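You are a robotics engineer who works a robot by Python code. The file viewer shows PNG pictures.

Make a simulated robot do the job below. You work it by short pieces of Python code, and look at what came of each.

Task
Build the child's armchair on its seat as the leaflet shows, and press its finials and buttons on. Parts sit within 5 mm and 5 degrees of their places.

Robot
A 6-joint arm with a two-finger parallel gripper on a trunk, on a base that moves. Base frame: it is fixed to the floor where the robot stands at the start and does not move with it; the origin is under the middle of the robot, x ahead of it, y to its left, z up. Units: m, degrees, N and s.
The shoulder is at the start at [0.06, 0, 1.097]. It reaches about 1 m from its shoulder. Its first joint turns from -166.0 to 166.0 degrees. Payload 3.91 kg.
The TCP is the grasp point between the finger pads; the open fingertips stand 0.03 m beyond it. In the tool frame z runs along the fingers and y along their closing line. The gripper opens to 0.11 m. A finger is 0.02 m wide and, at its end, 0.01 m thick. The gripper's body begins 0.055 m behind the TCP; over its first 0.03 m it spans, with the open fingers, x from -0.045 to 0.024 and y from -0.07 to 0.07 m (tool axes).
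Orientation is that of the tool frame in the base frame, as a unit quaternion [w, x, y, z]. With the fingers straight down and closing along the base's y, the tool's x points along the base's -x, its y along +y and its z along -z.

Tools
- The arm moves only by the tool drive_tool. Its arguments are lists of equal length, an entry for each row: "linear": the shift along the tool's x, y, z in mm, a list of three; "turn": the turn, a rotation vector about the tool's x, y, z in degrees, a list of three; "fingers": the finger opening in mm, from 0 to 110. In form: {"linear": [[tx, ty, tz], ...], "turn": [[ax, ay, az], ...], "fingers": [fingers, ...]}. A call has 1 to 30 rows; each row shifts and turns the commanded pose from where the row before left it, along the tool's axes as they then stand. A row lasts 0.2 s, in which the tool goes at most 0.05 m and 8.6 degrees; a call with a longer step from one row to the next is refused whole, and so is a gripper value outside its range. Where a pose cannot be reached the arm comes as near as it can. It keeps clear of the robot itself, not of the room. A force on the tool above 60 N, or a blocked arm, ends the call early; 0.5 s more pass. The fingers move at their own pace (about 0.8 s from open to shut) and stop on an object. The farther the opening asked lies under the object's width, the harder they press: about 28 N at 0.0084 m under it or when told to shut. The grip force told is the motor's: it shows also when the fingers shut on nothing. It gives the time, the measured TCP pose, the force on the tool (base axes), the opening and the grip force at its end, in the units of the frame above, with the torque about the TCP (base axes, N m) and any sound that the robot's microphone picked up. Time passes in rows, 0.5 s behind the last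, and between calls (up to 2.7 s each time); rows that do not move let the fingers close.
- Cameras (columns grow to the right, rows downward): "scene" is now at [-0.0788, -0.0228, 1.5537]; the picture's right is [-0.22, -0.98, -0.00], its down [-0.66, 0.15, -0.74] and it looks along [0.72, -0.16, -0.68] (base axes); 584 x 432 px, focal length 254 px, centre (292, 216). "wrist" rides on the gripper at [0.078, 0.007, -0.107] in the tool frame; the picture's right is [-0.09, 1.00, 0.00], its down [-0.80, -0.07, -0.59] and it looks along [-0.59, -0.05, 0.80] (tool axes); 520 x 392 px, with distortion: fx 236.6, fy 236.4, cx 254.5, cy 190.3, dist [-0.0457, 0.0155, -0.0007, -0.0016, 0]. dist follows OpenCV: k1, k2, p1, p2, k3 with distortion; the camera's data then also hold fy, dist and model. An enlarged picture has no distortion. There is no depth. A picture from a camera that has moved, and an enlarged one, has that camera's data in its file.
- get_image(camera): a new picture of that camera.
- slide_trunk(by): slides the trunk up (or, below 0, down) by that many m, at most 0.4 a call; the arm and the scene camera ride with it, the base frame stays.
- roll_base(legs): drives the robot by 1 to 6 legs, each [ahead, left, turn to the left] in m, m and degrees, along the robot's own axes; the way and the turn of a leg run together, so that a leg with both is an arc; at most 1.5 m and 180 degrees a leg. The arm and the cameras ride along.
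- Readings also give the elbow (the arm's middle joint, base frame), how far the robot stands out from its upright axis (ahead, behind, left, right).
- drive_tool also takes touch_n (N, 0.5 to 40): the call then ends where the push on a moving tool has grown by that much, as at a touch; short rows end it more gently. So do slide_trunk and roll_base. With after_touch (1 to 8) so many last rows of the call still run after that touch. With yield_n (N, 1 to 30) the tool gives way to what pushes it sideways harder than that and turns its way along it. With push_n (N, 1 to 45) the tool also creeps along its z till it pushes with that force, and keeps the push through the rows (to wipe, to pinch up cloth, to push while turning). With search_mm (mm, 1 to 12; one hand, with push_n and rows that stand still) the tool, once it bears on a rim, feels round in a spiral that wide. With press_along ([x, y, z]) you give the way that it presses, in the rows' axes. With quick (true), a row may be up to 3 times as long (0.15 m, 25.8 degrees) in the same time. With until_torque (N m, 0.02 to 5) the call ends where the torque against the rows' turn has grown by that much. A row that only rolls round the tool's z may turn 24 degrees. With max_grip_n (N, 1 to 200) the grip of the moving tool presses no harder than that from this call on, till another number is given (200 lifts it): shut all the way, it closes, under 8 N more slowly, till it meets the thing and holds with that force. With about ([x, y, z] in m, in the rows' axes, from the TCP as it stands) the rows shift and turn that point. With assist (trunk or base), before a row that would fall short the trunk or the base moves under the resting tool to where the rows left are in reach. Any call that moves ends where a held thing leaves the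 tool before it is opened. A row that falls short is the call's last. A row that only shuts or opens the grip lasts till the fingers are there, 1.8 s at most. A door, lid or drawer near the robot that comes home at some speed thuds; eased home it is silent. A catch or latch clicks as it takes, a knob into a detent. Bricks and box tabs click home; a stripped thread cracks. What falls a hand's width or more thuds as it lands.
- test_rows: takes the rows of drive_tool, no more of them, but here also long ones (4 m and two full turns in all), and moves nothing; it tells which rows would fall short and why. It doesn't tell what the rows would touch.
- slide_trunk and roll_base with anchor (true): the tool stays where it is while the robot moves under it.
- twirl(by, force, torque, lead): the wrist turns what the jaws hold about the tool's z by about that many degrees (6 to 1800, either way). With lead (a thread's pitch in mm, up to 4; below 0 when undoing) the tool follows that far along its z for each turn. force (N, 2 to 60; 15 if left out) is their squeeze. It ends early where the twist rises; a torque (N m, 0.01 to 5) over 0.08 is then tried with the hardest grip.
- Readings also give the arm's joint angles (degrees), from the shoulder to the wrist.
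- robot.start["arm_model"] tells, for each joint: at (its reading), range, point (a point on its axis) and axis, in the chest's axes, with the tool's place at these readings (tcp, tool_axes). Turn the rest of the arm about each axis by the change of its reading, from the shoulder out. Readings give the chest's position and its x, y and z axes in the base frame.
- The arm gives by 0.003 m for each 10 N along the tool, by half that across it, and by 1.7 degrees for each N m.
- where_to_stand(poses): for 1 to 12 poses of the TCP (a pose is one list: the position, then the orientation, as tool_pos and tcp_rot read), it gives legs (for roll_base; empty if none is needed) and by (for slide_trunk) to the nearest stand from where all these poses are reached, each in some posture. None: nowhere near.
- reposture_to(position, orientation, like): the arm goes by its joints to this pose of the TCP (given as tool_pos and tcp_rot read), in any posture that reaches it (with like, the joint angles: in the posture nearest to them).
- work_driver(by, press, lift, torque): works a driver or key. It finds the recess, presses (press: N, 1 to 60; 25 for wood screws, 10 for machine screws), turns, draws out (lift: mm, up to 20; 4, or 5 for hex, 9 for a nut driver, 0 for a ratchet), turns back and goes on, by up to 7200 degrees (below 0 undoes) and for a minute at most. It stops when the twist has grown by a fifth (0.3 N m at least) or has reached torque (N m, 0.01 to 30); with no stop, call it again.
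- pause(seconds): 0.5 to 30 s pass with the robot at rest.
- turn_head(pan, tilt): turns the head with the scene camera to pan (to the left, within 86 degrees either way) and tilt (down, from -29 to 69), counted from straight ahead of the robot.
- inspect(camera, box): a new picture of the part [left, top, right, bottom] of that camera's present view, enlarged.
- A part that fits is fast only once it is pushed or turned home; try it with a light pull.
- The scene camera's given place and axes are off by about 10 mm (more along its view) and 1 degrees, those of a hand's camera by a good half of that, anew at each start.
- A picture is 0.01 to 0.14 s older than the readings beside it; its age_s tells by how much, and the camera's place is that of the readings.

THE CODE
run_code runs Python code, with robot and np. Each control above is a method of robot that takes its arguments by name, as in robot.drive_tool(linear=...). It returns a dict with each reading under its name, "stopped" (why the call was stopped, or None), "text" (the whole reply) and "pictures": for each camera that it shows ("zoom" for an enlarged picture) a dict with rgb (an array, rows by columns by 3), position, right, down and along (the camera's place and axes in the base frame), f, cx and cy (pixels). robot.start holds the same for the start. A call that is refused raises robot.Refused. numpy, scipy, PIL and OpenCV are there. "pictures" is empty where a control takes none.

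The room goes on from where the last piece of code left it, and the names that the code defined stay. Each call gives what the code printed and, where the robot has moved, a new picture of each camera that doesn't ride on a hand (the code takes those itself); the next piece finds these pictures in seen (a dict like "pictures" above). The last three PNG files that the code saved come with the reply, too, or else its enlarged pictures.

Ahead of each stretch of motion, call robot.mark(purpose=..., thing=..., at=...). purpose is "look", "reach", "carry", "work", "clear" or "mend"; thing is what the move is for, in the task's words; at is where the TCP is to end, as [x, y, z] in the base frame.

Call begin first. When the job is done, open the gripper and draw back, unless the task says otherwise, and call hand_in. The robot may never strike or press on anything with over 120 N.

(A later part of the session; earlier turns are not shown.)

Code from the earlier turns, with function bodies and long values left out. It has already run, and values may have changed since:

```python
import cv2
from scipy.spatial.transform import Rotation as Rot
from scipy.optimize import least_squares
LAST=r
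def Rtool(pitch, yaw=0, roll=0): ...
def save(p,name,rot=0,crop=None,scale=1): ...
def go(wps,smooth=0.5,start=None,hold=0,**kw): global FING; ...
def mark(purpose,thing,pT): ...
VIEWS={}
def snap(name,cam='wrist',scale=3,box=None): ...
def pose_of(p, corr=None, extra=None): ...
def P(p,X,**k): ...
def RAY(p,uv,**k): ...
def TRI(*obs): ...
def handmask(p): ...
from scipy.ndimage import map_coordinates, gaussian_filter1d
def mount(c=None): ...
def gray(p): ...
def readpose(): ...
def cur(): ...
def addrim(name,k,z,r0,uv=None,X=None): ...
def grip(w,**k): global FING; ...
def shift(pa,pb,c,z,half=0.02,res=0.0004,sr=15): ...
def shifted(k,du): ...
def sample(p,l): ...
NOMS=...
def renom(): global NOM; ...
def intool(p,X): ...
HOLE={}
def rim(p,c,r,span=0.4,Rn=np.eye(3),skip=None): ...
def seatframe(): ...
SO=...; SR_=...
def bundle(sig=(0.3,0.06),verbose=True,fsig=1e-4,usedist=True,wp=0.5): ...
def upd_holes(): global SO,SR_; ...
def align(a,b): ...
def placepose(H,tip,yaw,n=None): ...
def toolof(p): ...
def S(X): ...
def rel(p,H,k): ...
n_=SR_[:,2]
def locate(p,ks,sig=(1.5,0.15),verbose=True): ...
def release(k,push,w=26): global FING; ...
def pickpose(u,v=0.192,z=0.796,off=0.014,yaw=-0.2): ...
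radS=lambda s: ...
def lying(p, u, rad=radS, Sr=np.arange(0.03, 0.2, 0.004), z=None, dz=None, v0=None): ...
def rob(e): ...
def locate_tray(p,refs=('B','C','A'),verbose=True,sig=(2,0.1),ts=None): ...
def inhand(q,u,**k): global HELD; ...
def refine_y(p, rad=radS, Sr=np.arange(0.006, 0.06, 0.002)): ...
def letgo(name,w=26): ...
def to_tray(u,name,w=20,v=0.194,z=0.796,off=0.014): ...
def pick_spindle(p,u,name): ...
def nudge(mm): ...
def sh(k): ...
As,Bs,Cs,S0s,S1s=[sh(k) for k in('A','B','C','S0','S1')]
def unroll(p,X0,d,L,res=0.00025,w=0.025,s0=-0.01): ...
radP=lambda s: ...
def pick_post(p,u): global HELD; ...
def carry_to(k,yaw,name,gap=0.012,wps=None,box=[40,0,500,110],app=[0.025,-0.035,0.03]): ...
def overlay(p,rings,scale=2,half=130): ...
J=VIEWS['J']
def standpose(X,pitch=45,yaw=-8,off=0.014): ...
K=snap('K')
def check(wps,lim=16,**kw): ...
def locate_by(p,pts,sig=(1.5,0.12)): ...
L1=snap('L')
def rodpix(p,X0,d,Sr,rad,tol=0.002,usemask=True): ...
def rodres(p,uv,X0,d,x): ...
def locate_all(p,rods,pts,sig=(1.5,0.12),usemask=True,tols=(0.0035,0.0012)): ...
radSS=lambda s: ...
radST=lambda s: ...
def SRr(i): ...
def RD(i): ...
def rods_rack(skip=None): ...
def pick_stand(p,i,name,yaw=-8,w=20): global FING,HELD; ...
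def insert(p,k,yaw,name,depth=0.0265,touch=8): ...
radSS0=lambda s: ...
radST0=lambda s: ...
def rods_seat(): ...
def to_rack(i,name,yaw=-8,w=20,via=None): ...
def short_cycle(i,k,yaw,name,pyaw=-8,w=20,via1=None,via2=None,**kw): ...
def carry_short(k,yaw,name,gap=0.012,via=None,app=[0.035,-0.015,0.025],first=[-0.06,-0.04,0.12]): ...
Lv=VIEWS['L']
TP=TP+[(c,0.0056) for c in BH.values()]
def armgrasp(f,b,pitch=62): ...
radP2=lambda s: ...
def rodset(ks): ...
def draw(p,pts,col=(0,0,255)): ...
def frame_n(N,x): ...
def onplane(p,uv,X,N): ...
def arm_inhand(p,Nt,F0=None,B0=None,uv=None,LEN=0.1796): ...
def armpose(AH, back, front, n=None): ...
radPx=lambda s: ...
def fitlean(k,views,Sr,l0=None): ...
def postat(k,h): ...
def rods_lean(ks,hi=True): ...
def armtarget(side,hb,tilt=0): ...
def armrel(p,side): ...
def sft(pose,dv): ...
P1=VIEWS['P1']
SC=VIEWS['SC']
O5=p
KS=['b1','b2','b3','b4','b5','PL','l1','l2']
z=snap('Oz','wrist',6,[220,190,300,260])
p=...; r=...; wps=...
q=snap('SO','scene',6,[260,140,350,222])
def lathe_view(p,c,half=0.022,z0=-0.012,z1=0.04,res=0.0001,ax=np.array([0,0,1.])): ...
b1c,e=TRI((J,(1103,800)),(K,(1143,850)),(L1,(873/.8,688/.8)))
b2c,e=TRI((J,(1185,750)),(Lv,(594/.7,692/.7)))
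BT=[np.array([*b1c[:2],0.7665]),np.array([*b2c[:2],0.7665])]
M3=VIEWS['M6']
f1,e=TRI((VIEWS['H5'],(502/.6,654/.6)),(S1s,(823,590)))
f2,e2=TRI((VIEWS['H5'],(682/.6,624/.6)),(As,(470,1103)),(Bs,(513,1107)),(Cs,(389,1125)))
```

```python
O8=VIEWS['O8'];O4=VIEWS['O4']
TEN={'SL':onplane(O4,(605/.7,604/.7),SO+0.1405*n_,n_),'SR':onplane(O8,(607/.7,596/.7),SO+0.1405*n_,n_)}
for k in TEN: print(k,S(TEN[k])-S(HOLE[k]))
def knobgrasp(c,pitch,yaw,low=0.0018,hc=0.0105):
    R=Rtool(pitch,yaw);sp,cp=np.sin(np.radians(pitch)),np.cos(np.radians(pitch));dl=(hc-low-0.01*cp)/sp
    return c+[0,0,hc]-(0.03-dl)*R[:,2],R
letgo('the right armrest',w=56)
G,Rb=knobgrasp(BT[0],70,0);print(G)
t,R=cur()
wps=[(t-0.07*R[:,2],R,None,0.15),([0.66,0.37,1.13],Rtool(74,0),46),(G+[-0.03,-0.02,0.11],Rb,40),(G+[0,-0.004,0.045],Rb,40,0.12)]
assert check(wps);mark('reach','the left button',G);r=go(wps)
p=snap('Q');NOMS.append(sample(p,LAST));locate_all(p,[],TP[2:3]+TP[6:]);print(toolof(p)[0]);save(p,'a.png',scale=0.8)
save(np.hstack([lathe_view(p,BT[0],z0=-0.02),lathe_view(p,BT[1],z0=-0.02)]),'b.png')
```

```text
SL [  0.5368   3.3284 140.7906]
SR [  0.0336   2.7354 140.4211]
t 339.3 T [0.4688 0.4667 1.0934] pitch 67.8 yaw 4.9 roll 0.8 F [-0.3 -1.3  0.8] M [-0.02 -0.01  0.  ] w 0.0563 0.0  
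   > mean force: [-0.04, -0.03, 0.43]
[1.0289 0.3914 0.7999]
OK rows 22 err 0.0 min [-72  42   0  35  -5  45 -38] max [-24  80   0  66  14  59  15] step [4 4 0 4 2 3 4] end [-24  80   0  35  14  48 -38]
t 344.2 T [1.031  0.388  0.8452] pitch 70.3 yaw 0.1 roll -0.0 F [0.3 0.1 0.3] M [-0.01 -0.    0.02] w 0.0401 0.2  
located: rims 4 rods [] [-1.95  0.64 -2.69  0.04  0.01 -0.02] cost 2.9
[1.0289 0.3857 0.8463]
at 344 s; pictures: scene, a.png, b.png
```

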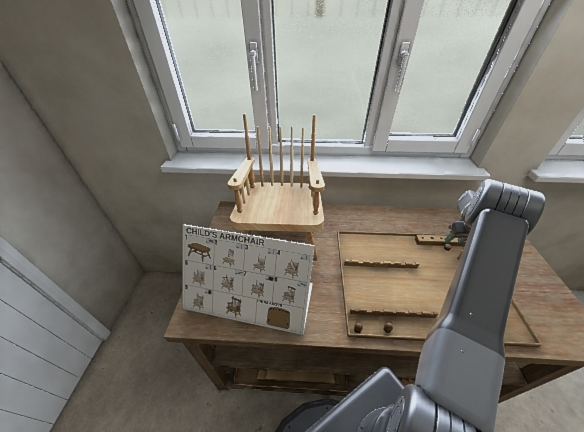

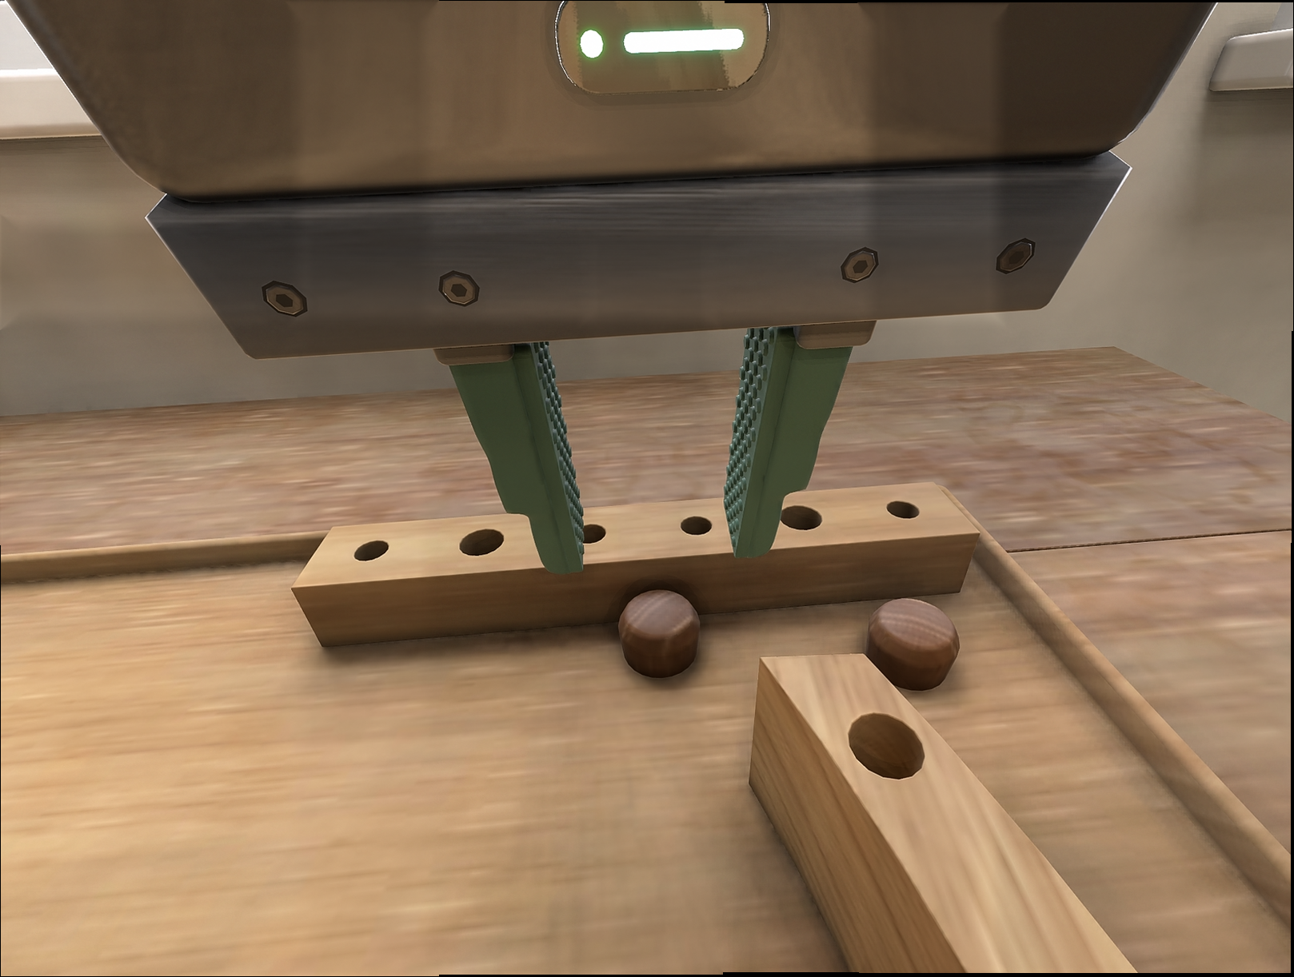

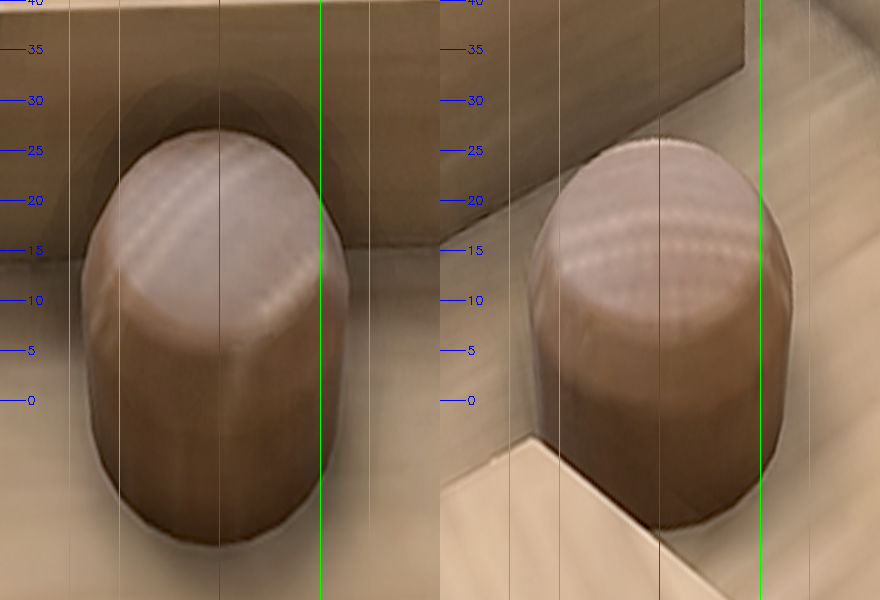

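```python
from scipy.spatial import ConvexHull
PB=np.array([(0,12),(10.5,13),(16,10.4),(17.3,4)])/1000
def lathe_pts(prof,n=48):
    a=np.linspace(0,2*np.pi,n,endpoint=False);return np.concatenate([np.c_[r*np.cos(a),r*np.sin(a),np.full(n,h)] for h,r in prof])
def outline(p,c,Rk,prof,step=4):
    X=c+lathe_pts(prof)@Rk.T;uv=P(p,X);v=ConvexHull(uv).vertices;out=[]
    for a,b in zip(v,np.roll(v,-1)):
        e=uv[b]-uv[a];L=np.linalg.norm(e);nn=np.array([e[1],-e[0]])/L
        for s in (np.arange(max(1,int(L/step)))+.5)/max(1,int(L/step)): out.append((X[a]*(1-s)+X[b]*s-c,nn))
    return np.array([o[0] for o in out]),np.array([o[1] for o in out])
def fitknob(views,c,prof,Rk=np.eye(3),sig=(0.003,0.003,0.0007),srch=(10,4),keep=None):
    c0=np.array(c,float);c=c0.copy()
    for sr in srch:
        ob=[]
        for p in views:
            D,Nn=outline(p,c,Rk,prof);uv=P(p,c+D);tt=np.linspace(-sr,sr,41);q=(uv[:,None]+tt[None,:,None]*Nn[:,None]).astype(np.float32)
            I=cv2.remap(gray(p),q[...,0],q[...,1],cv2.INTER_CUBIC);Gm=np.linalg.norm(gaussian_filter1d(I,2*4/sr+0.5,axis=1,order=1),axis=2);k=Gm.argmax(1);w=np.clip(Gm.max(1)/np.median(Gm.max(1)),0,1)*(k>1)*(k<39)
            e=uv+tt[k][:,None]*Nn;g=p['rgb'].astype(int)
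            for off in(0,6):
                z=(e+off*Nn).astype(int);z[:,0]=z[:,0].clip(0,g.shape[1]-1);z[:,1]=z[:,1].clip(0,g.shape[0]-1);w=w*~(g[z[:,1],z[:,0],1]>g[z[:,1],z[:,0],0]+5)
            if keep is not None: w=w*keep(D@Rk)
            ob.append((p,D,Nn,e,w))
        f=lambda x:np.concatenate([w*rob(((P(p,x+D)-e)*Nn).sum(1)/0.7)*np.sqrt(20/len(D)) for p,D,Nn,e,w in ob]+[((x-c0)@Rk)/sig])
        s=least_squares(f,c,x_scale=1e-3);c=s.x
    return c,round(float(np.median(np.abs(np.concatenate([(((P(p,c+D)-e)*Nn).sum(1))[w>0.3] for p,D,Nn,e,w in ob])))),2)
def drawknob(p,c,Rk,prof,half=110,k=3):
    D,Nn=outline(p,c,Rk,prof);m=P(p,c+Rk[:,2]*0.005).astype(int);im=cv2.copyMakeBorder(p['rgb'],200,200,200,200,cv2.BORDER_CONSTANT)[m[1]+200-half:m[1]+200+half,m[0]+200-half:m[0]+200+half]
    im=cv2.resize(np.clip((im/255.)**0.75*255,0,255).astype(np.uint8),None,fx=k,fy=k,interpolation=cv2.INTER_CUBIC)
    for q in (P(p,c+D)-m+half+.5)*k-.5: cv2.circle(im,(int(q[0]),int(q[1])),1,(0,255,255),-1)
    return im
for i,vs in[(0,[J,K,L1,p]),(1,[J,Lv,p])]:
    print(fitknob(vs,BT[i],PB,sig=(0.003,0.003,0.002)),fitknob([p],BT[i],PB))
def pick_knob(p,c,prof,pitch,yaw,w,pts,hc=0.0105,low=0.0018,wr=(0.022,0.028)):
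    global KH
    c,e=fitknob([p],c,prof);G,Rb=knobgrasp(c,pitch,yaw,low,hc);print('knob',c,e)
    r=go([(G+[0,0,0.028],Rb,w,0.025),(G,Rb,w,0.025)],start=toolof(p),smooth=0.2,touch_n=5)
    q4=snap('K4');pts(q4);c1,e=fitknob([q4],c,prof);t,R=toolof(q4);print('before closing',(c1+[0,0,hc]-t)@R,e)
    save(drawknob(q4,c1,np.eye(3),prof),'a.png')
    assert not r['stopped'] and np.linalg.norm(c1-c)<0.004
    r=grip(0);assert wr[0]<r['width']<wr[1]
    q=snap('K5');NOMS.append(sample(q,LAST));pts(q);t,R=toolof(q);c2=c1-R[:,1]*((c1-t)@R[:,1]);c2,e=fitknob([q],c2,prof,sig=(0.001,0.002,0.0007))
    Rm=Rot.from_matrix([R,toolof(q4)[1],Rb]).mean().as_matrix()
    KH=dict(b=(c2-t)@R,d=Rm.T@np.array([0,0,1.]));print(KH,e,'contact',KH['b']+hc*KH['d'])
    save(np.hstack([drawknob(q4,c1,np.eye(3),prof),drawknob(q,c2,np.eye(3),prof)]),'a.png');return q
q=pick_knob(p,BT[0],PB,70,0,40,lambda v:locate_all(v,[],TP[2:3]+TP[6:]))
```

```text
(array([1.0282, 0.3994, 0.7668]), 0.93) (array([1.0279, 0.4005, 0.7672]), 1.43)
(array([1.1075, 0.3857, 0.7661]), 1.14) (array([1.1078, 0.3859, 0.767 ]), 1.11)
knob [1.0279 0.4005 0.7672] 1.43
t 347.4 T [1.029  0.3927 0.7993] pitch 69.9 yaw 0.0 roll -0.1 F [ 0.5 -0.4  0.1] M [ 0.01 -0.01 -0.01] w 0.0401 0.1  
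located: rims 5 rods [] [-1.7  -0.24 -1.04  0.01 -0.03  0.01] cost 1.2
before closing [ 0.0018 -0.0009  0.0219] 0.99
t 348.4 T [1.0293 0.3929 0.7991] pitch 70.0 yaw 0.0 roll -0.1 F [-0.5  1.   1.3] M [-0.02  0.   -0.02] w 0.0247 28.2  
   > mean force: [0.04, 0.05, -0.05]
located: rims 3 rods [] [-1.97 -0.23 -1.35  0.03 -0.02  0.01] cost 1.4
{'b': array([0.0055, 0.0002, 0.0312]), 'd': array([-0.3431, -0.0008, -0.9393])} 0.93 contact [0.0019 0.0002 0.0214]
at 348 s; pictures: scene, a.png
```

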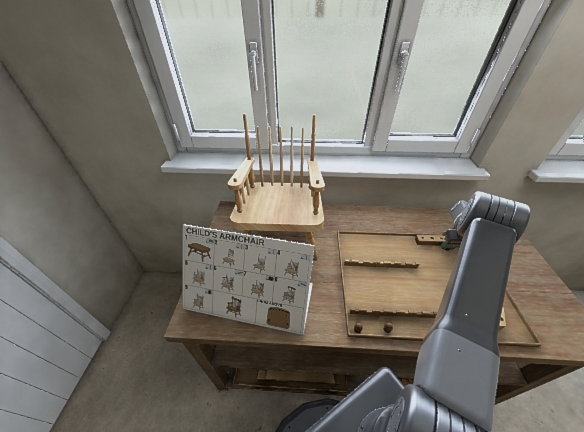

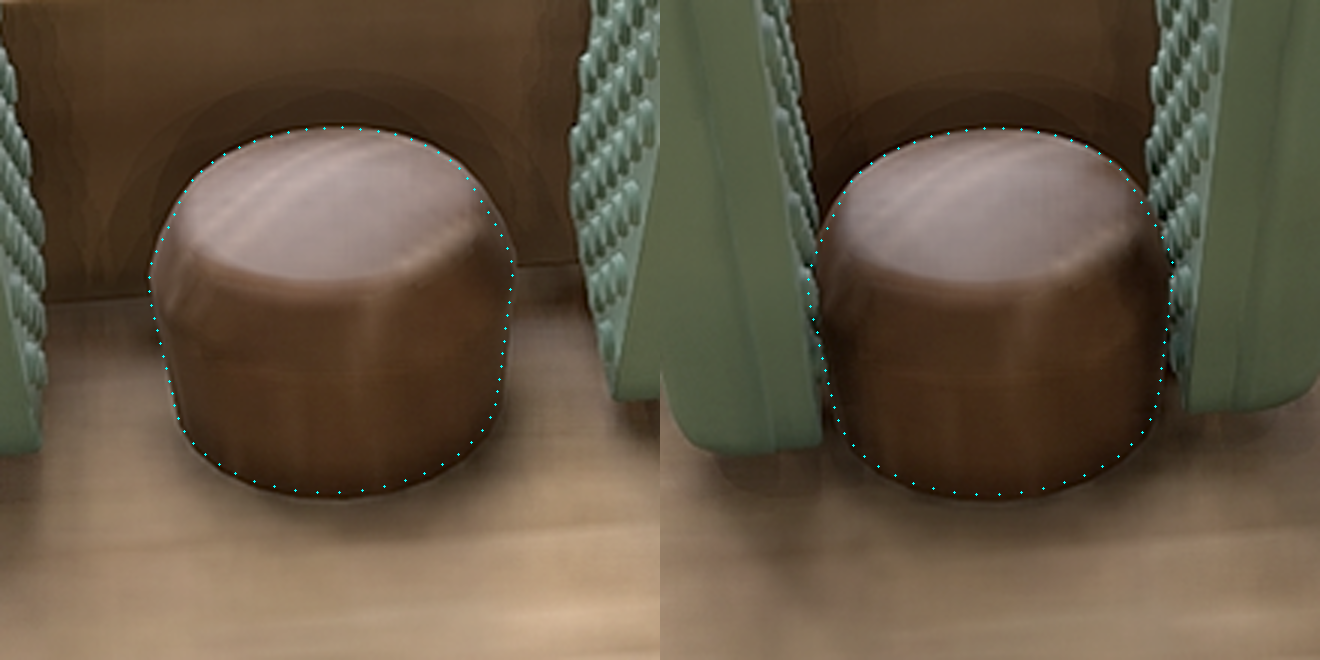

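```python
def setknob(fw,dn):
    d=KH['d'];f=np.cross([0,1,0],d);f/=np.linalg.norm(f);KH['b']=fw*f-dn*d+np.array([0,KH['b'][1],0])
setknob(0.0070,0.0324);print(KH)
def knobrel(p,top,ax=None):
    t,R=toolof(p);e=S(t+R@KH['b'])-S(top);print('knob bottom - tenon top',e.round(2),'lean',np.degrees((R@KH['d']@SR_)[:2]).round(2));return e
nl=n_+SR_[:,1]*0.015;nl/=np.linalg.norm(nl)
tp,Rq=placepose(KH,TEN['SL']+0.014*nl,16,nl);t,R=cur()
wps=[(t+[0,0,0.05],R,0,0.12),(t+[-0.08,-0.04,0.15],Rtool(72,-6),0),([0.58,0.34,1.18],Rtool(74,4),0),(tp+[0.05,-0.01,0.025],Rq,0),(tp,Rq,0,0.1)]
assert check(wps);mark('carry','the left button',tp-0.027*nl);r=go(wps)
p=snap('R');NOMS.append(sample(p,LAST));save(p,'a.png')
locate_all(p,rods_lean(['b1','b2','b3','b4','b5','PR','r1','r2','SR'],hi=False),[]);knobrel(p,TEN['SL'])
```

```text
{'b': array([0.0045, 0.0002, 0.0328]), 'd': array([-0.3431, -0.0008, -0.9393])}
OK rows 28 err 0.0 min [-92  36   0  16  -4  44 -38] max [-25  84   0  72  14  84  22] step [4 6 0 7 2 4 4] end [-92  66   0  16  -4  84  22]
t 354.5 T [0.1978 0.4012 1.1461] pitch 76.1 yaw 15.8 roll 2.0 F [-0.7 -0.7  0.3] M [-0.   -0.02 -0.04] w 0.0247 28.3  
located: rims 0 rods [10, 10, 10, 10, 10, 11, 6] [ 1.69 -0.29  0.34  0.03  0.05  0.  ] cost 3.3
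knob bottom - tenon top [ 0.39  1.53 17.43] lean [0.21 0.65]
at 354 s; pictures: scene, a.png
```

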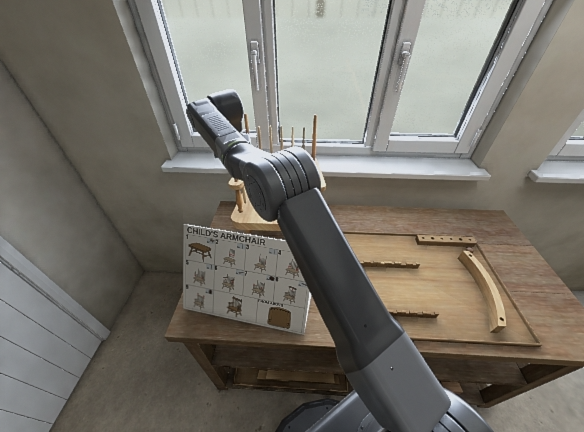

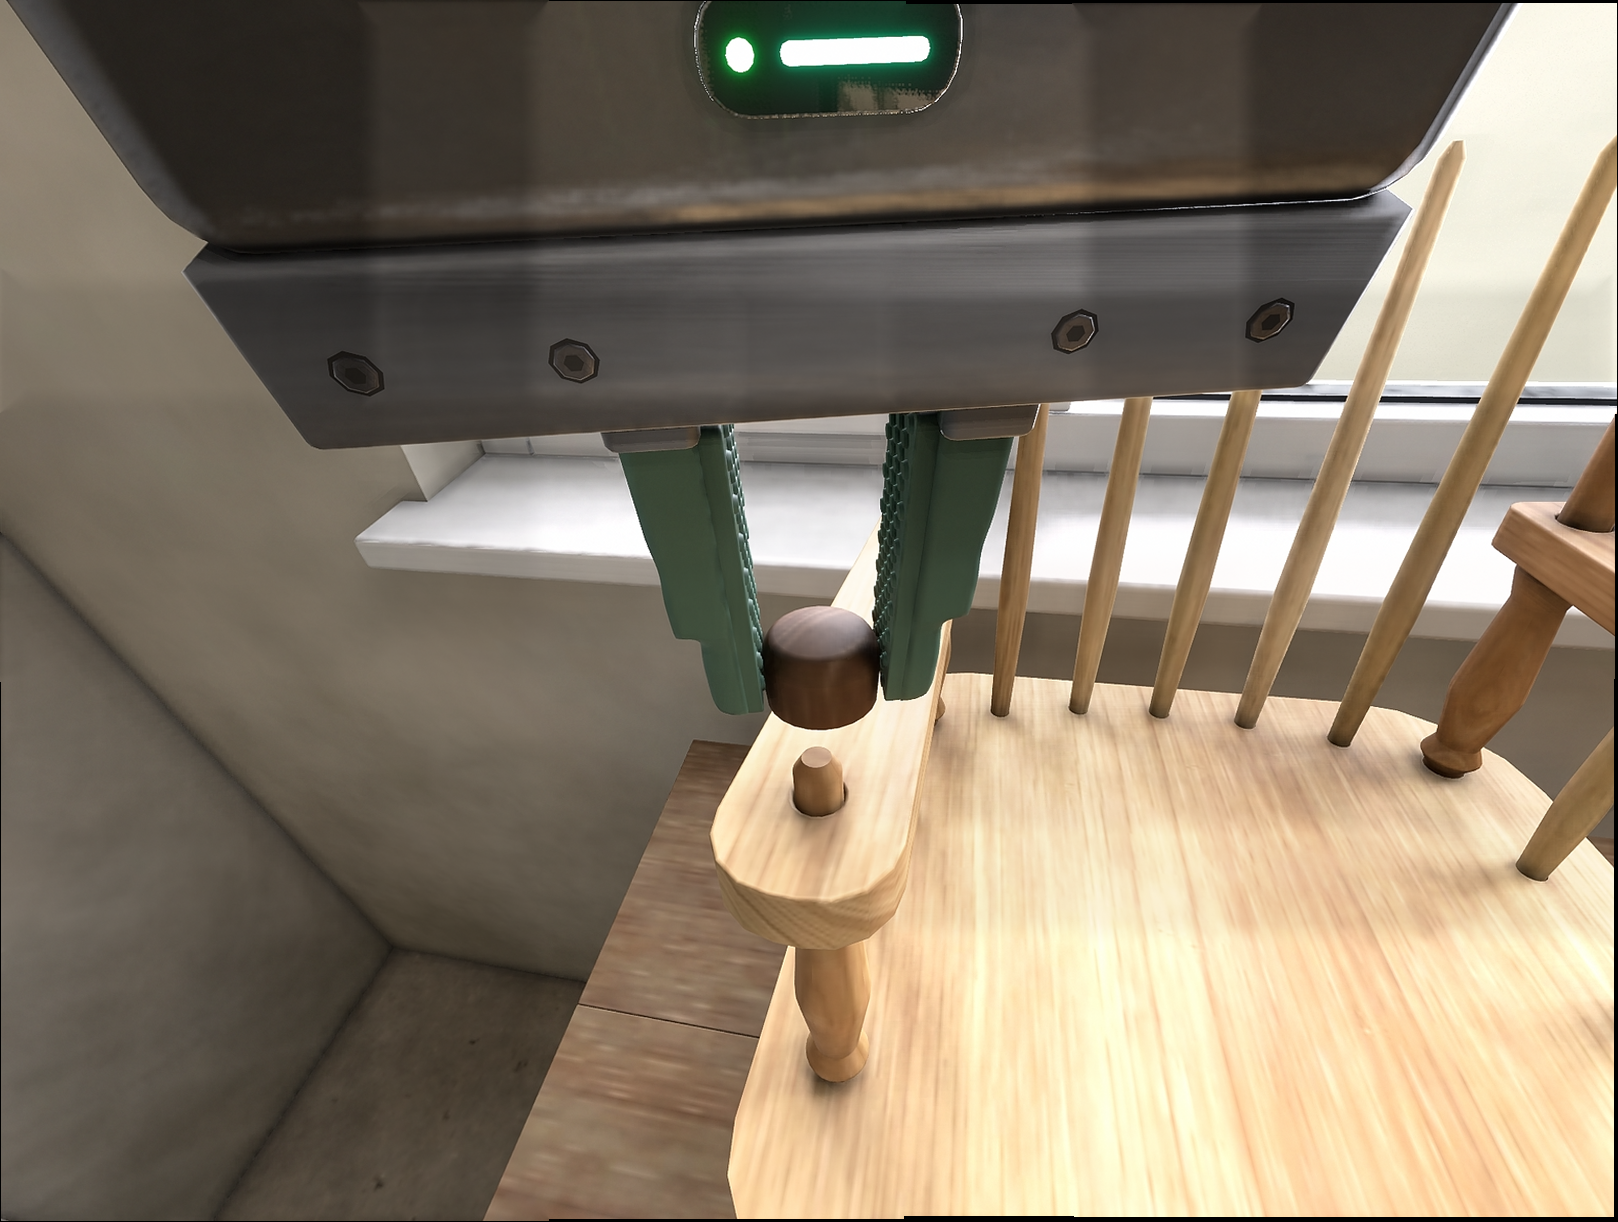

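```python
def footpix(p,k,r=0.005,tol=0.003):
    o,_=pose_of(p);c=HOLE[k];v=(o-c)@SR_;a0=np.arctan2(v[1],v[0]);out=[];g=gray(p).mean(2);h,w=g.shape;m=handmask(p)
    for a in a0+np.radians(np.arange(-40,41,10)):
        D=SR_[:,:2]@[np.cos(a),np.sin(a)];rr=r+np.linspace(-tol,tol,41);uv=P(p,c+rr[:,None]*D).astype(np.float32)
        if uv.min()<9 or uv[:,0].max()>w-10 or uv[:,1].max()>h-10 or not m[uv[:,1].astype(int),uv[:,0].astype(int)].all(): continue
        I=cv2.remap(g,uv[None,:,0],uv[None,:,1],cv2.INTER_CUBIC)[0];Gd=gaussian_filter1d(I,1.5,order=1);j=Gd.argmax()
        if 1<j<39 and I[-1]-I[:j].min()>45: out.append(uv[j].astype(float))
    return np.array(out).reshape(-1,2)
def locate_seat(p,ks,feet=('b1','b2','b3','b4','b5','r1','r2','l1','l2'),hi=False,sig=(1.5,0.12)):
    p['extra']=np.zeros(6);rods=rods_lean(ks,hi);um=p['cam']=='wrist'
    for tol in(0.0035,0.0013):
        rb=[(rodpix(p,X0,d,Sr,rad,tol,um),X0,d) for X0,d,Sr,rad in rods];rb=[x for x in rb if len(x[0])>2]
        fb=[(k,footpix(p,k,tol=tol+0.0005)) for k in feet];fb=[x for x in fb if len(x[1])>5]
        def fr(k,uv,x):
            o,d=RAY(p,uv,extra=x);X=o+d*(((HOLE[k]-o)@n_)/(d@n_))[:,None];return (np.linalg.norm(X-HOLE[k],axis=1)-0.005)*np.abs(d@n_)
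        f=lambda x:np.concatenate([rob(rodres(p,uv,X0,d,x)/2.5e-4)*np.sqrt(2/len(uv)) for uv,X0,d in rb]+[rob(fr(k,uv,x)/2.5e-4)*np.sqrt(1.5/len(uv)) for k,uv in fb]+[x/np.repeat(sig,3)])
        s=least_squares(f,p['extra']);p['extra']=s.x
    print('located: rods',[len(x[0]) for x in rb],'feet',[k for k,_ in fb],s.x.round(2),'cost',round(s.cost,1))
KB=['b1','b2','b3','b4','b5','PR','r1','r2']
locate_seat(O4,KB);locate_seat(O8,['b1','b2','b3','b4','b5','l1']);locate_seat(p,KB,feet=KB[:5]+['r1'])
for v,uv,k in[(O4,(605/.7,604/.7),'SL'),(p,(816,757),'SL'),(O8,(607/.7,596/.7),'SR')]: print(k,S(onplane(v,uv,SO+0.1405*n_,n_))-S(HOLE[k]))
print(S(TRI((p,(816,757)),(SC,(61.5,469.5)),(P1,(435/.6,485/.6)))[0])-S(HOLE['SL']))
TEN['SL']=onplane(p,(816,757),SO+0.1405*n_,n_);knobrel(p,TEN['SL'])
t,R=toolof(p);save(drawknob(p,t+R@KH['b'],frame_n(R@KH['d'],R[:,1]),PB,half=130),'a.png')
```

```text
located: rods [5, 5, 10, 10, 10, 11, 12] feet ['b2', 'b3', 'b4', 'b5', 'r1'] [ 0.38  0.47  1.31  0.03 -0.01  0.08] cost 4.1
located: rods [10, 10, 10, 8, 3, 6] feet ['b1', 'b2', 'b3', 'b4', 'l1'] [ 0.81  0.26  0.09  0.02  0.01 -0.07] cost 4.2
located: rods [10, 10, 10, 10, 10, 11, 6] feet ['b1', 'b2', 'b3', 'b4', 'b5', 'r1'] [ 1.64 -0.47  0.28  0.06  0.07  0.06] cost 3.8
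SL [  0.4794   2.7415 140.7906]
SL [ -0.7252   2.1222 140.7906]
SR [ -0.1692   3.0972 140.4211]
[ -0.4127   2.4151 139.9242]
knob bottom - tenon top [ 1.62  2.85 17.69] lean [0.25 0.62]
at 354 s; pictures: a.png
```

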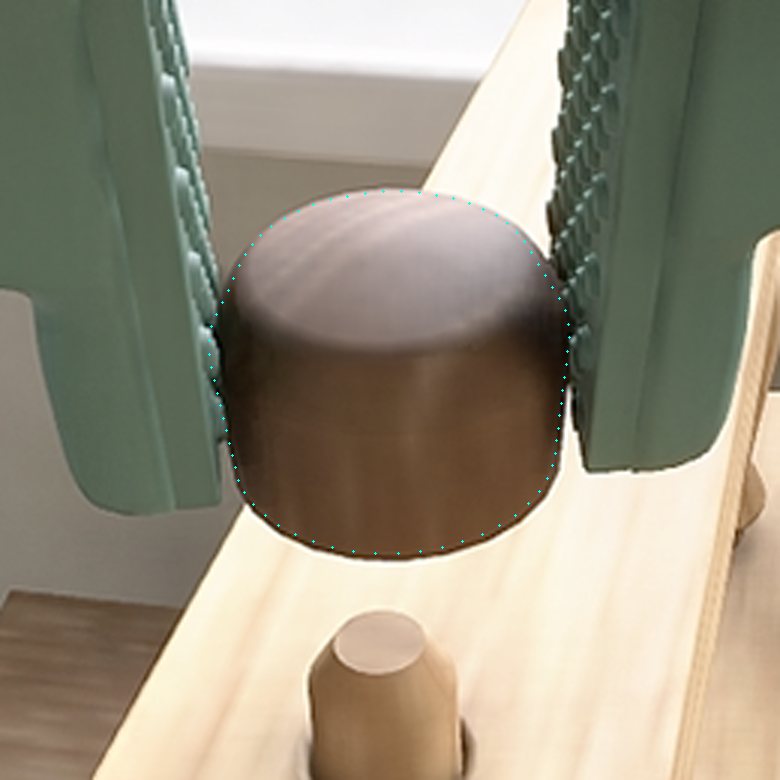

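```python
t1,R1=placepose(KH,TEN['SL']+0.003*nl,16,nl)
mark('work','the left button',t1-0.016*nl)
r=go([(t1,R1,0,0.02),(t1-0.02*nl,R1,0,0.012)],start=toolof(p),smooth=0.2,touch_n=6)
p=snap('R2');locate_seat(p,KB,feet=KB[:5]+['r1']);knobrel(p,TEN['SL'])
t,R=toolof(p);save(drawknob(p,t+R@KH['b'],frame_n(R@KH['d'],R[:,1]),PB,half=130),'a.png')
```

```text
t 357.7 T [0.1956 0.3953 1.1185] pitch 76.3 yaw 15.8 roll 1.5 F [-0.  -1.4  1.3] M [-0.06 -0.01  0.  ] w 0.0247 27.8 STOP: stopped in row 14: the force on the tool changed by as much as was asked; the commanded pose now lies on the row's line, as far along as the tool got
   > heard: snap
   > stopped in row 14: the force on the tool changed by as much as was asked; the commanded pose now lies on the row's line, as far along as the tool got
located: rods [10, 10, 10, 10, 10, 11] feet ['b1', 'b2', 'b3', 'b4', 'b5', 'r1'] [ 1.18 -0.58  0.49  0.02  0.02 -0.  ] cost 2.9
knob bottom - tenon top [ -0.77  -0.16 -10.44] lean [-0.37  0.68]
at 358 s; pictures: scene, a.png
```

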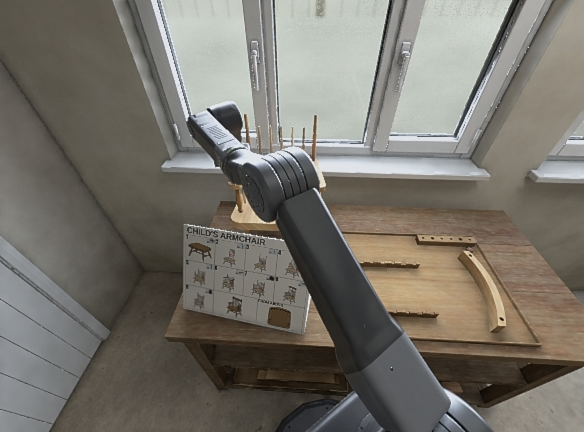

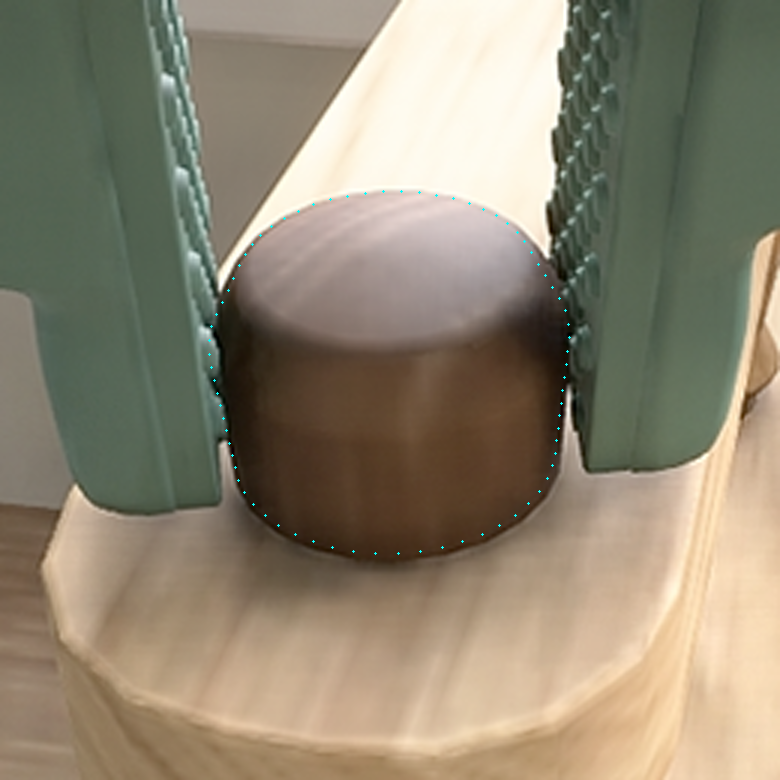

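```python
t,R=toolof(p)
r=go([(t-0.011*nl,R,0,0.015)],start=(t,R),smooth=0.1,hold=1)
p=snap('R3');locate_seat(p,KB,feet=KB[:5]+['r1']);knobrel(p,TEN['SL'])
t,R=toolof(p);save(drawknob(p,t+R@KH['b'],frame_n(R@KH['d'],R[:,1]),PB,half=130),'a.png')
```

```text
t 358.9 T [0.1964 0.3939 1.116 ] pitch 75.6 yaw 15.8 roll 1.5 F [ 0.6  2.1 16.1] M [ 0.15 -0.01  0.01] w 0.0247 27.4  
located: rods [10, 10, 10, 10, 10, 11] feet ['b1', 'b2', 'b3', 'b4', 'b5', 'r1'] [ 0.73 -0.9   0.65  0.06  0.01  0.03] cost 3.0
knob bottom - tenon top [ -0.69  -0.66 -12.7 ] lean [-0.1  -0.05]
at 359 s; pictures: scene, a.png
```

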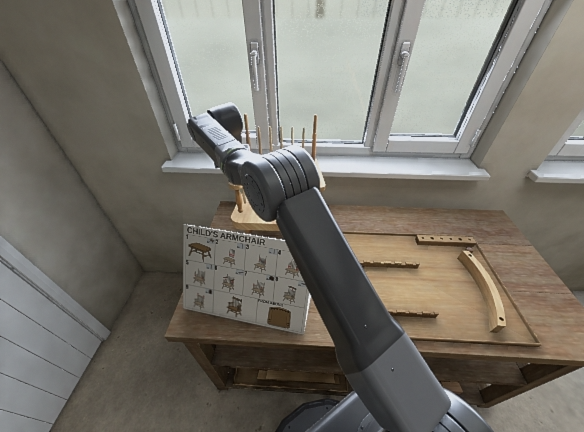

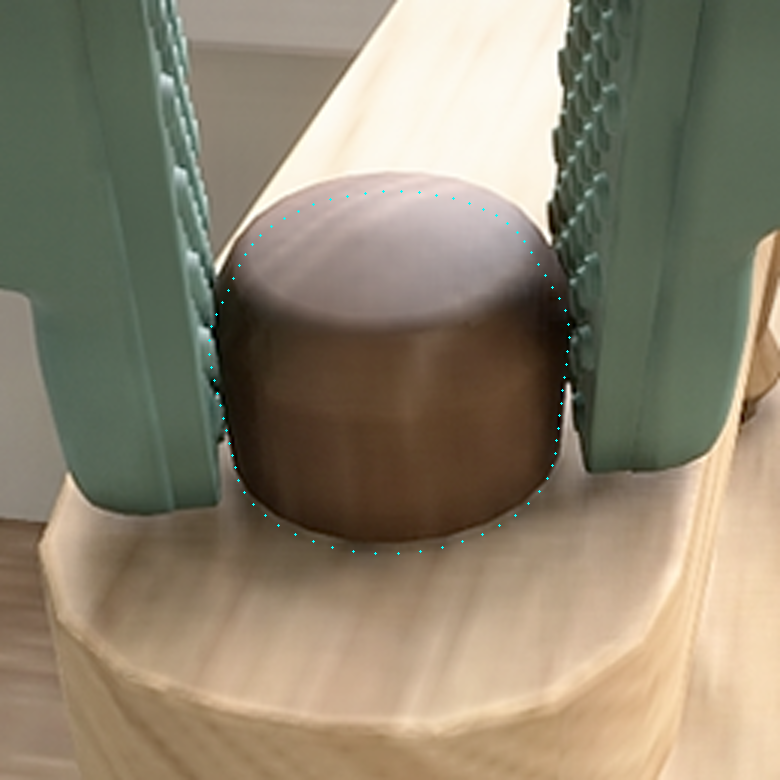

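```python
letgo('the left button',w=40)
G,Rb=knobgrasp(np.array([1.1076,0.3857,0.7665]),70,-12);t,R=cur()
wps=[(t-0.06*R[:,2],R,None,0.15),([0.58,0.33,1.19],Rtool(75,2),40),(G+[-0.05,-0.03,0.13],Rb,40),(G+[0,-0.004,0.045],Rb,40,0.12)]
assert check(wps+[(G,Rb,40,0.05)]);mark('reach','the right button',G);r=go(wps)
p=snap('Q2');NOMS.append(sample(p,LAST));locate_all(p,[],TP[2:3]+TP[6:]);print(toolof(p)[0]);save(p,'a.png',scale=0.7)
print(fitknob([p],[1.1076,0.3857,0.7665],PB,sig=(0.003,0.003,0.0001)))
q=snap('SD2','scene',6,[220,140,330,235]);save(q,'b.png',scale=1.5)
```

```text
t 360.6 T [0.1968 0.396  1.1167] pitch 76.6 yaw 15.8 roll 1.8 F [0.  0.2 1.2] M [-0.05  0.03  0.  ] w 0.0398 0.1  
   > mean force: [-0.11, 0.13, 0.36]
OK rows 35 err 0.0 min [-93  34   0  21  -4  45 -28] max [-20  89   0  72  10  83  23] step [4 5 0 8 1 4 3] end [-20  89   0  21  10  51 -28]
t 367.5 T [1.1072 0.3758 0.8455] pitch 69.9 yaw -11.9 roll 0.1 F [-0.2 -0.3  0.3] M [ 0.01 -0.04 -0.02] w 0.0398 0.1  
located: rims 5 rods [] [-0.6   0.93 -2.91  0.01  0.06  0.05] cost 2.6
[1.1059 0.3731 0.8464]
(array([1.1074, 0.3854, 0.7665]), 1.41)
at 367 s; pictures: scene, a.png, b.png
```

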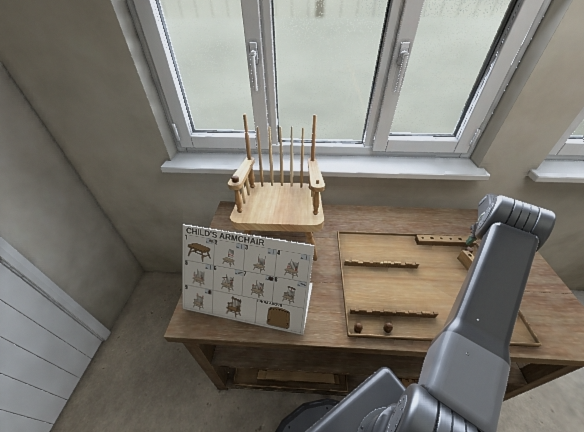

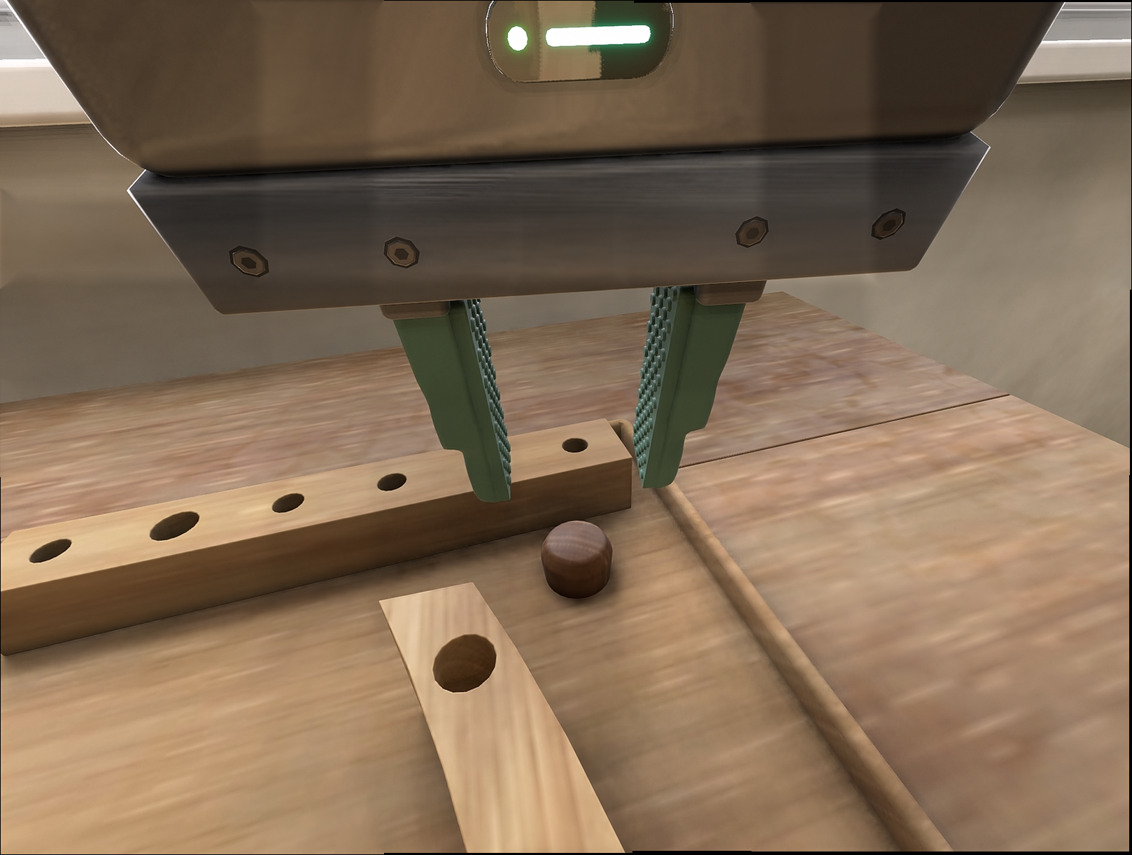

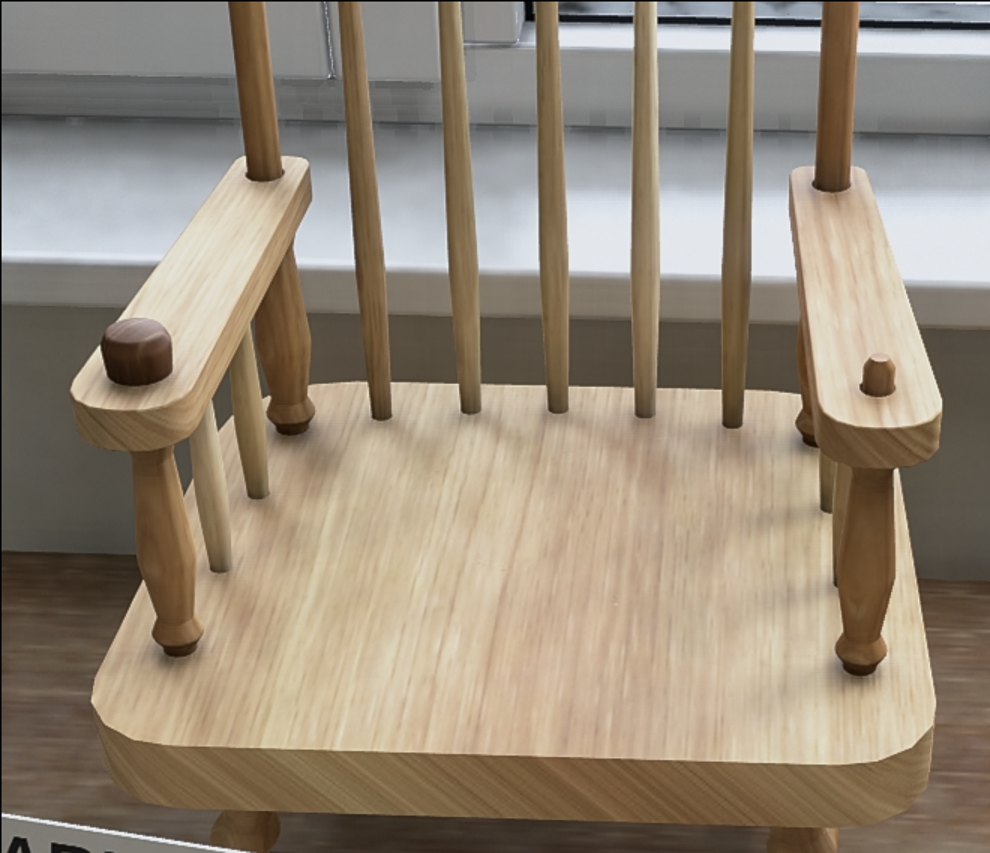

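```python
import inspect as _i
print(PB); print(KH); print(cur())
save(VIEWS['Q2'],'q2.png')
```

```text
[[0.     0.012 ]
 [0.0105 0.013 ]
 [0.016  0.0104]
 [0.0173 0.004 ]]
{'b': array([0.0045, 0.0002, 0.0328]), 'd': array([-0.3431, -0.0008, -0.9393])}
(array([1.1072, 0.3758, 0.8455]), array([[-0.1952, -0.9783,  0.0691],
       [-0.9186,  0.207 ,  0.3368],
       [-0.3438,  0.0023, -0.9391]]))
at 367 s; pictures: q2.png
```

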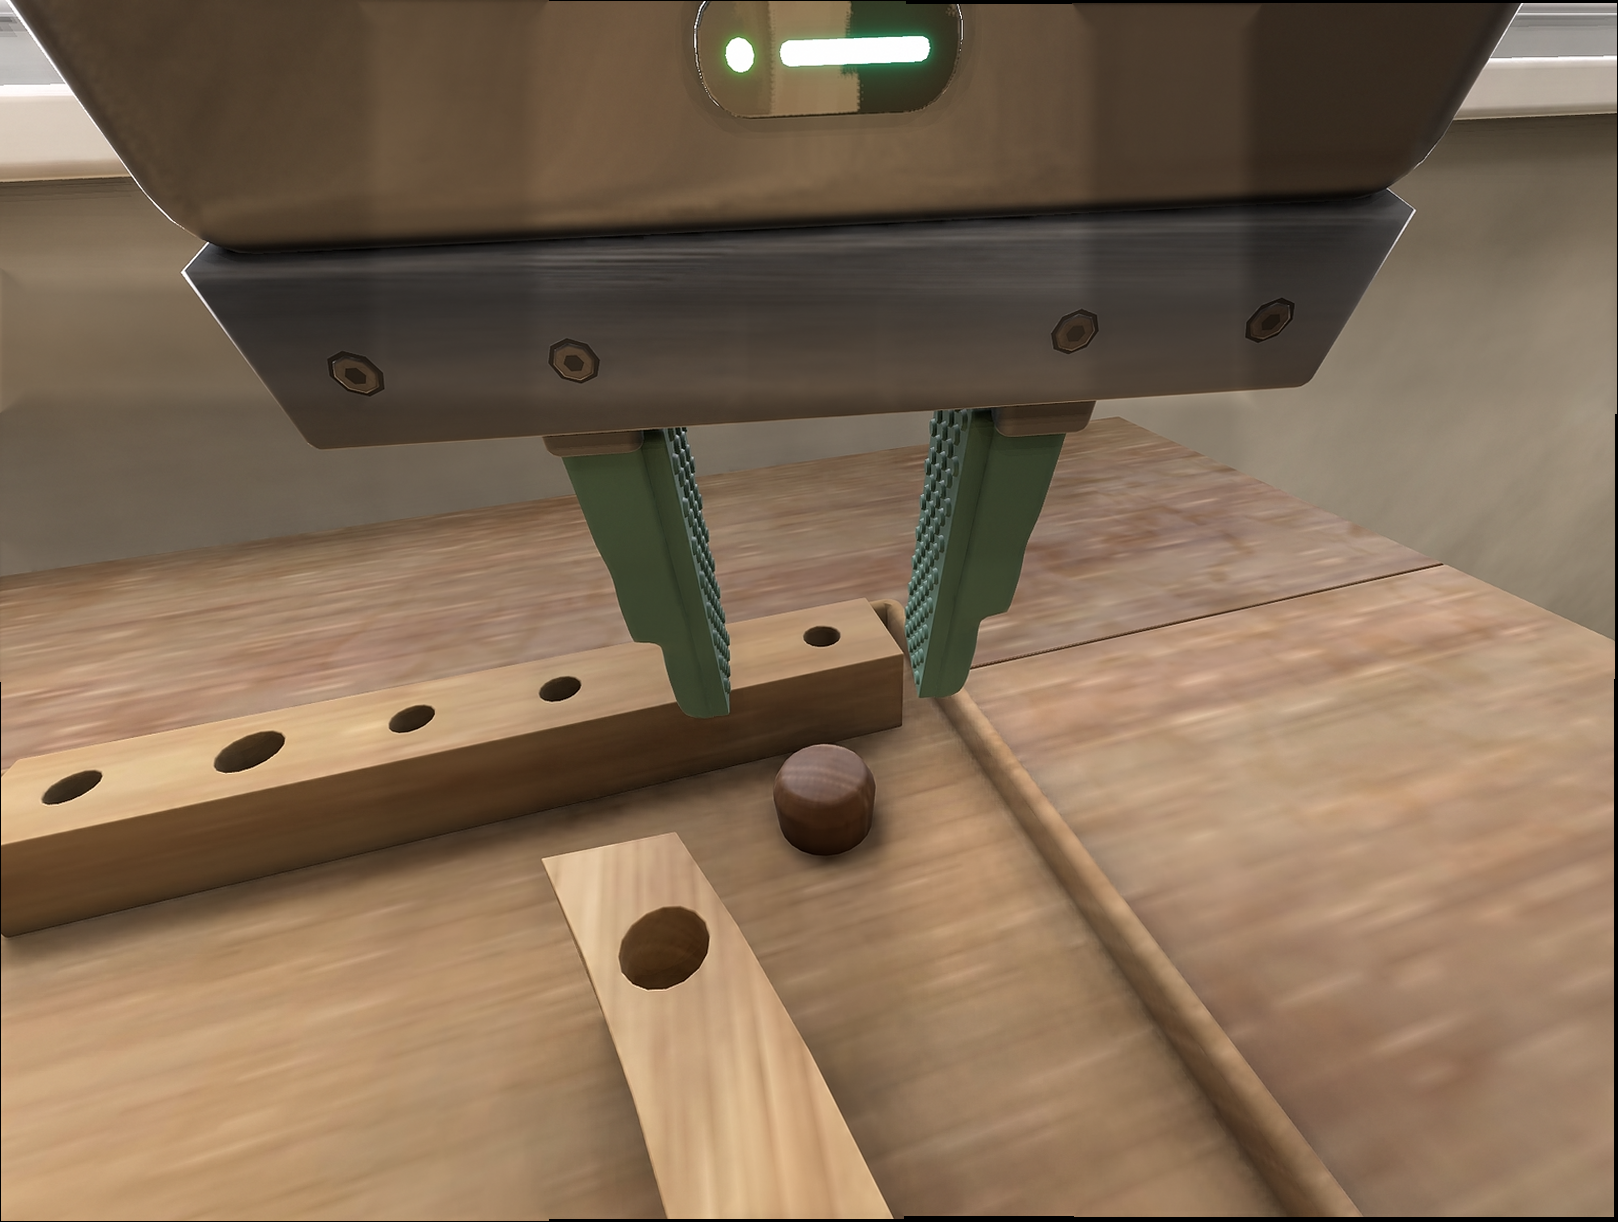

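```python
p=VIEWS['Q2']
mark('reach','the right button',knobgrasp(np.array([1.1074,0.3854,0.7665]),70,-12)[0])
q=pick_knob(p,np.array([1.1074,0.3854,0.7665]),PB,70,-12,40,lambda v:locate_all(v,[],TP[2:3]+TP[6:]))
d=KH['d'];f=np.cross([0,1,0],d);f/=np.linalg.norm(f);print('fw',KH['b']@f,'dn',-KH['b']@d)
```

```text
knob [1.1073 0.3846 0.7676] 0.83
t 370.0 T [1.1061 0.379  0.7996] pitch 70.0 yaw -11.9 roll 0.2 F [-0.2  0.3  0.5] M [ 0.    0.   -0.01] w 0.0398 0.1  
located: rims 4 rods [] [-0.23  0.76 -1.83 -0.01  0.11 -0.  ] cost 2.0
before closing [ 0.0012 -0.      0.0216] 0.32
t 370.8 T [1.1069 0.378  0.7995] pitch 69.9 yaw -12.0 roll -0.3 F [ 1.5 -0.1  0.4] M [ 0.02 -0.   -0.01] w 0.0241 27.5  
   > mean force: [0.06, 0.39, 0.06]
located: rims 4 rods [] [-1.76 -0.31 -2.01 -0.01  0.06 -0.01] cost 2.6
{'b': array([0.0052, 0.0003, 0.0324]), 'd': array([-0.3425, -0.0011, -0.9395])} 0.11 contact [0.0016 0.0003 0.0226]
fw 0.0062622500866907176 dn 0.032229481597594305
at 371 s; pictures: scene, a.png
```

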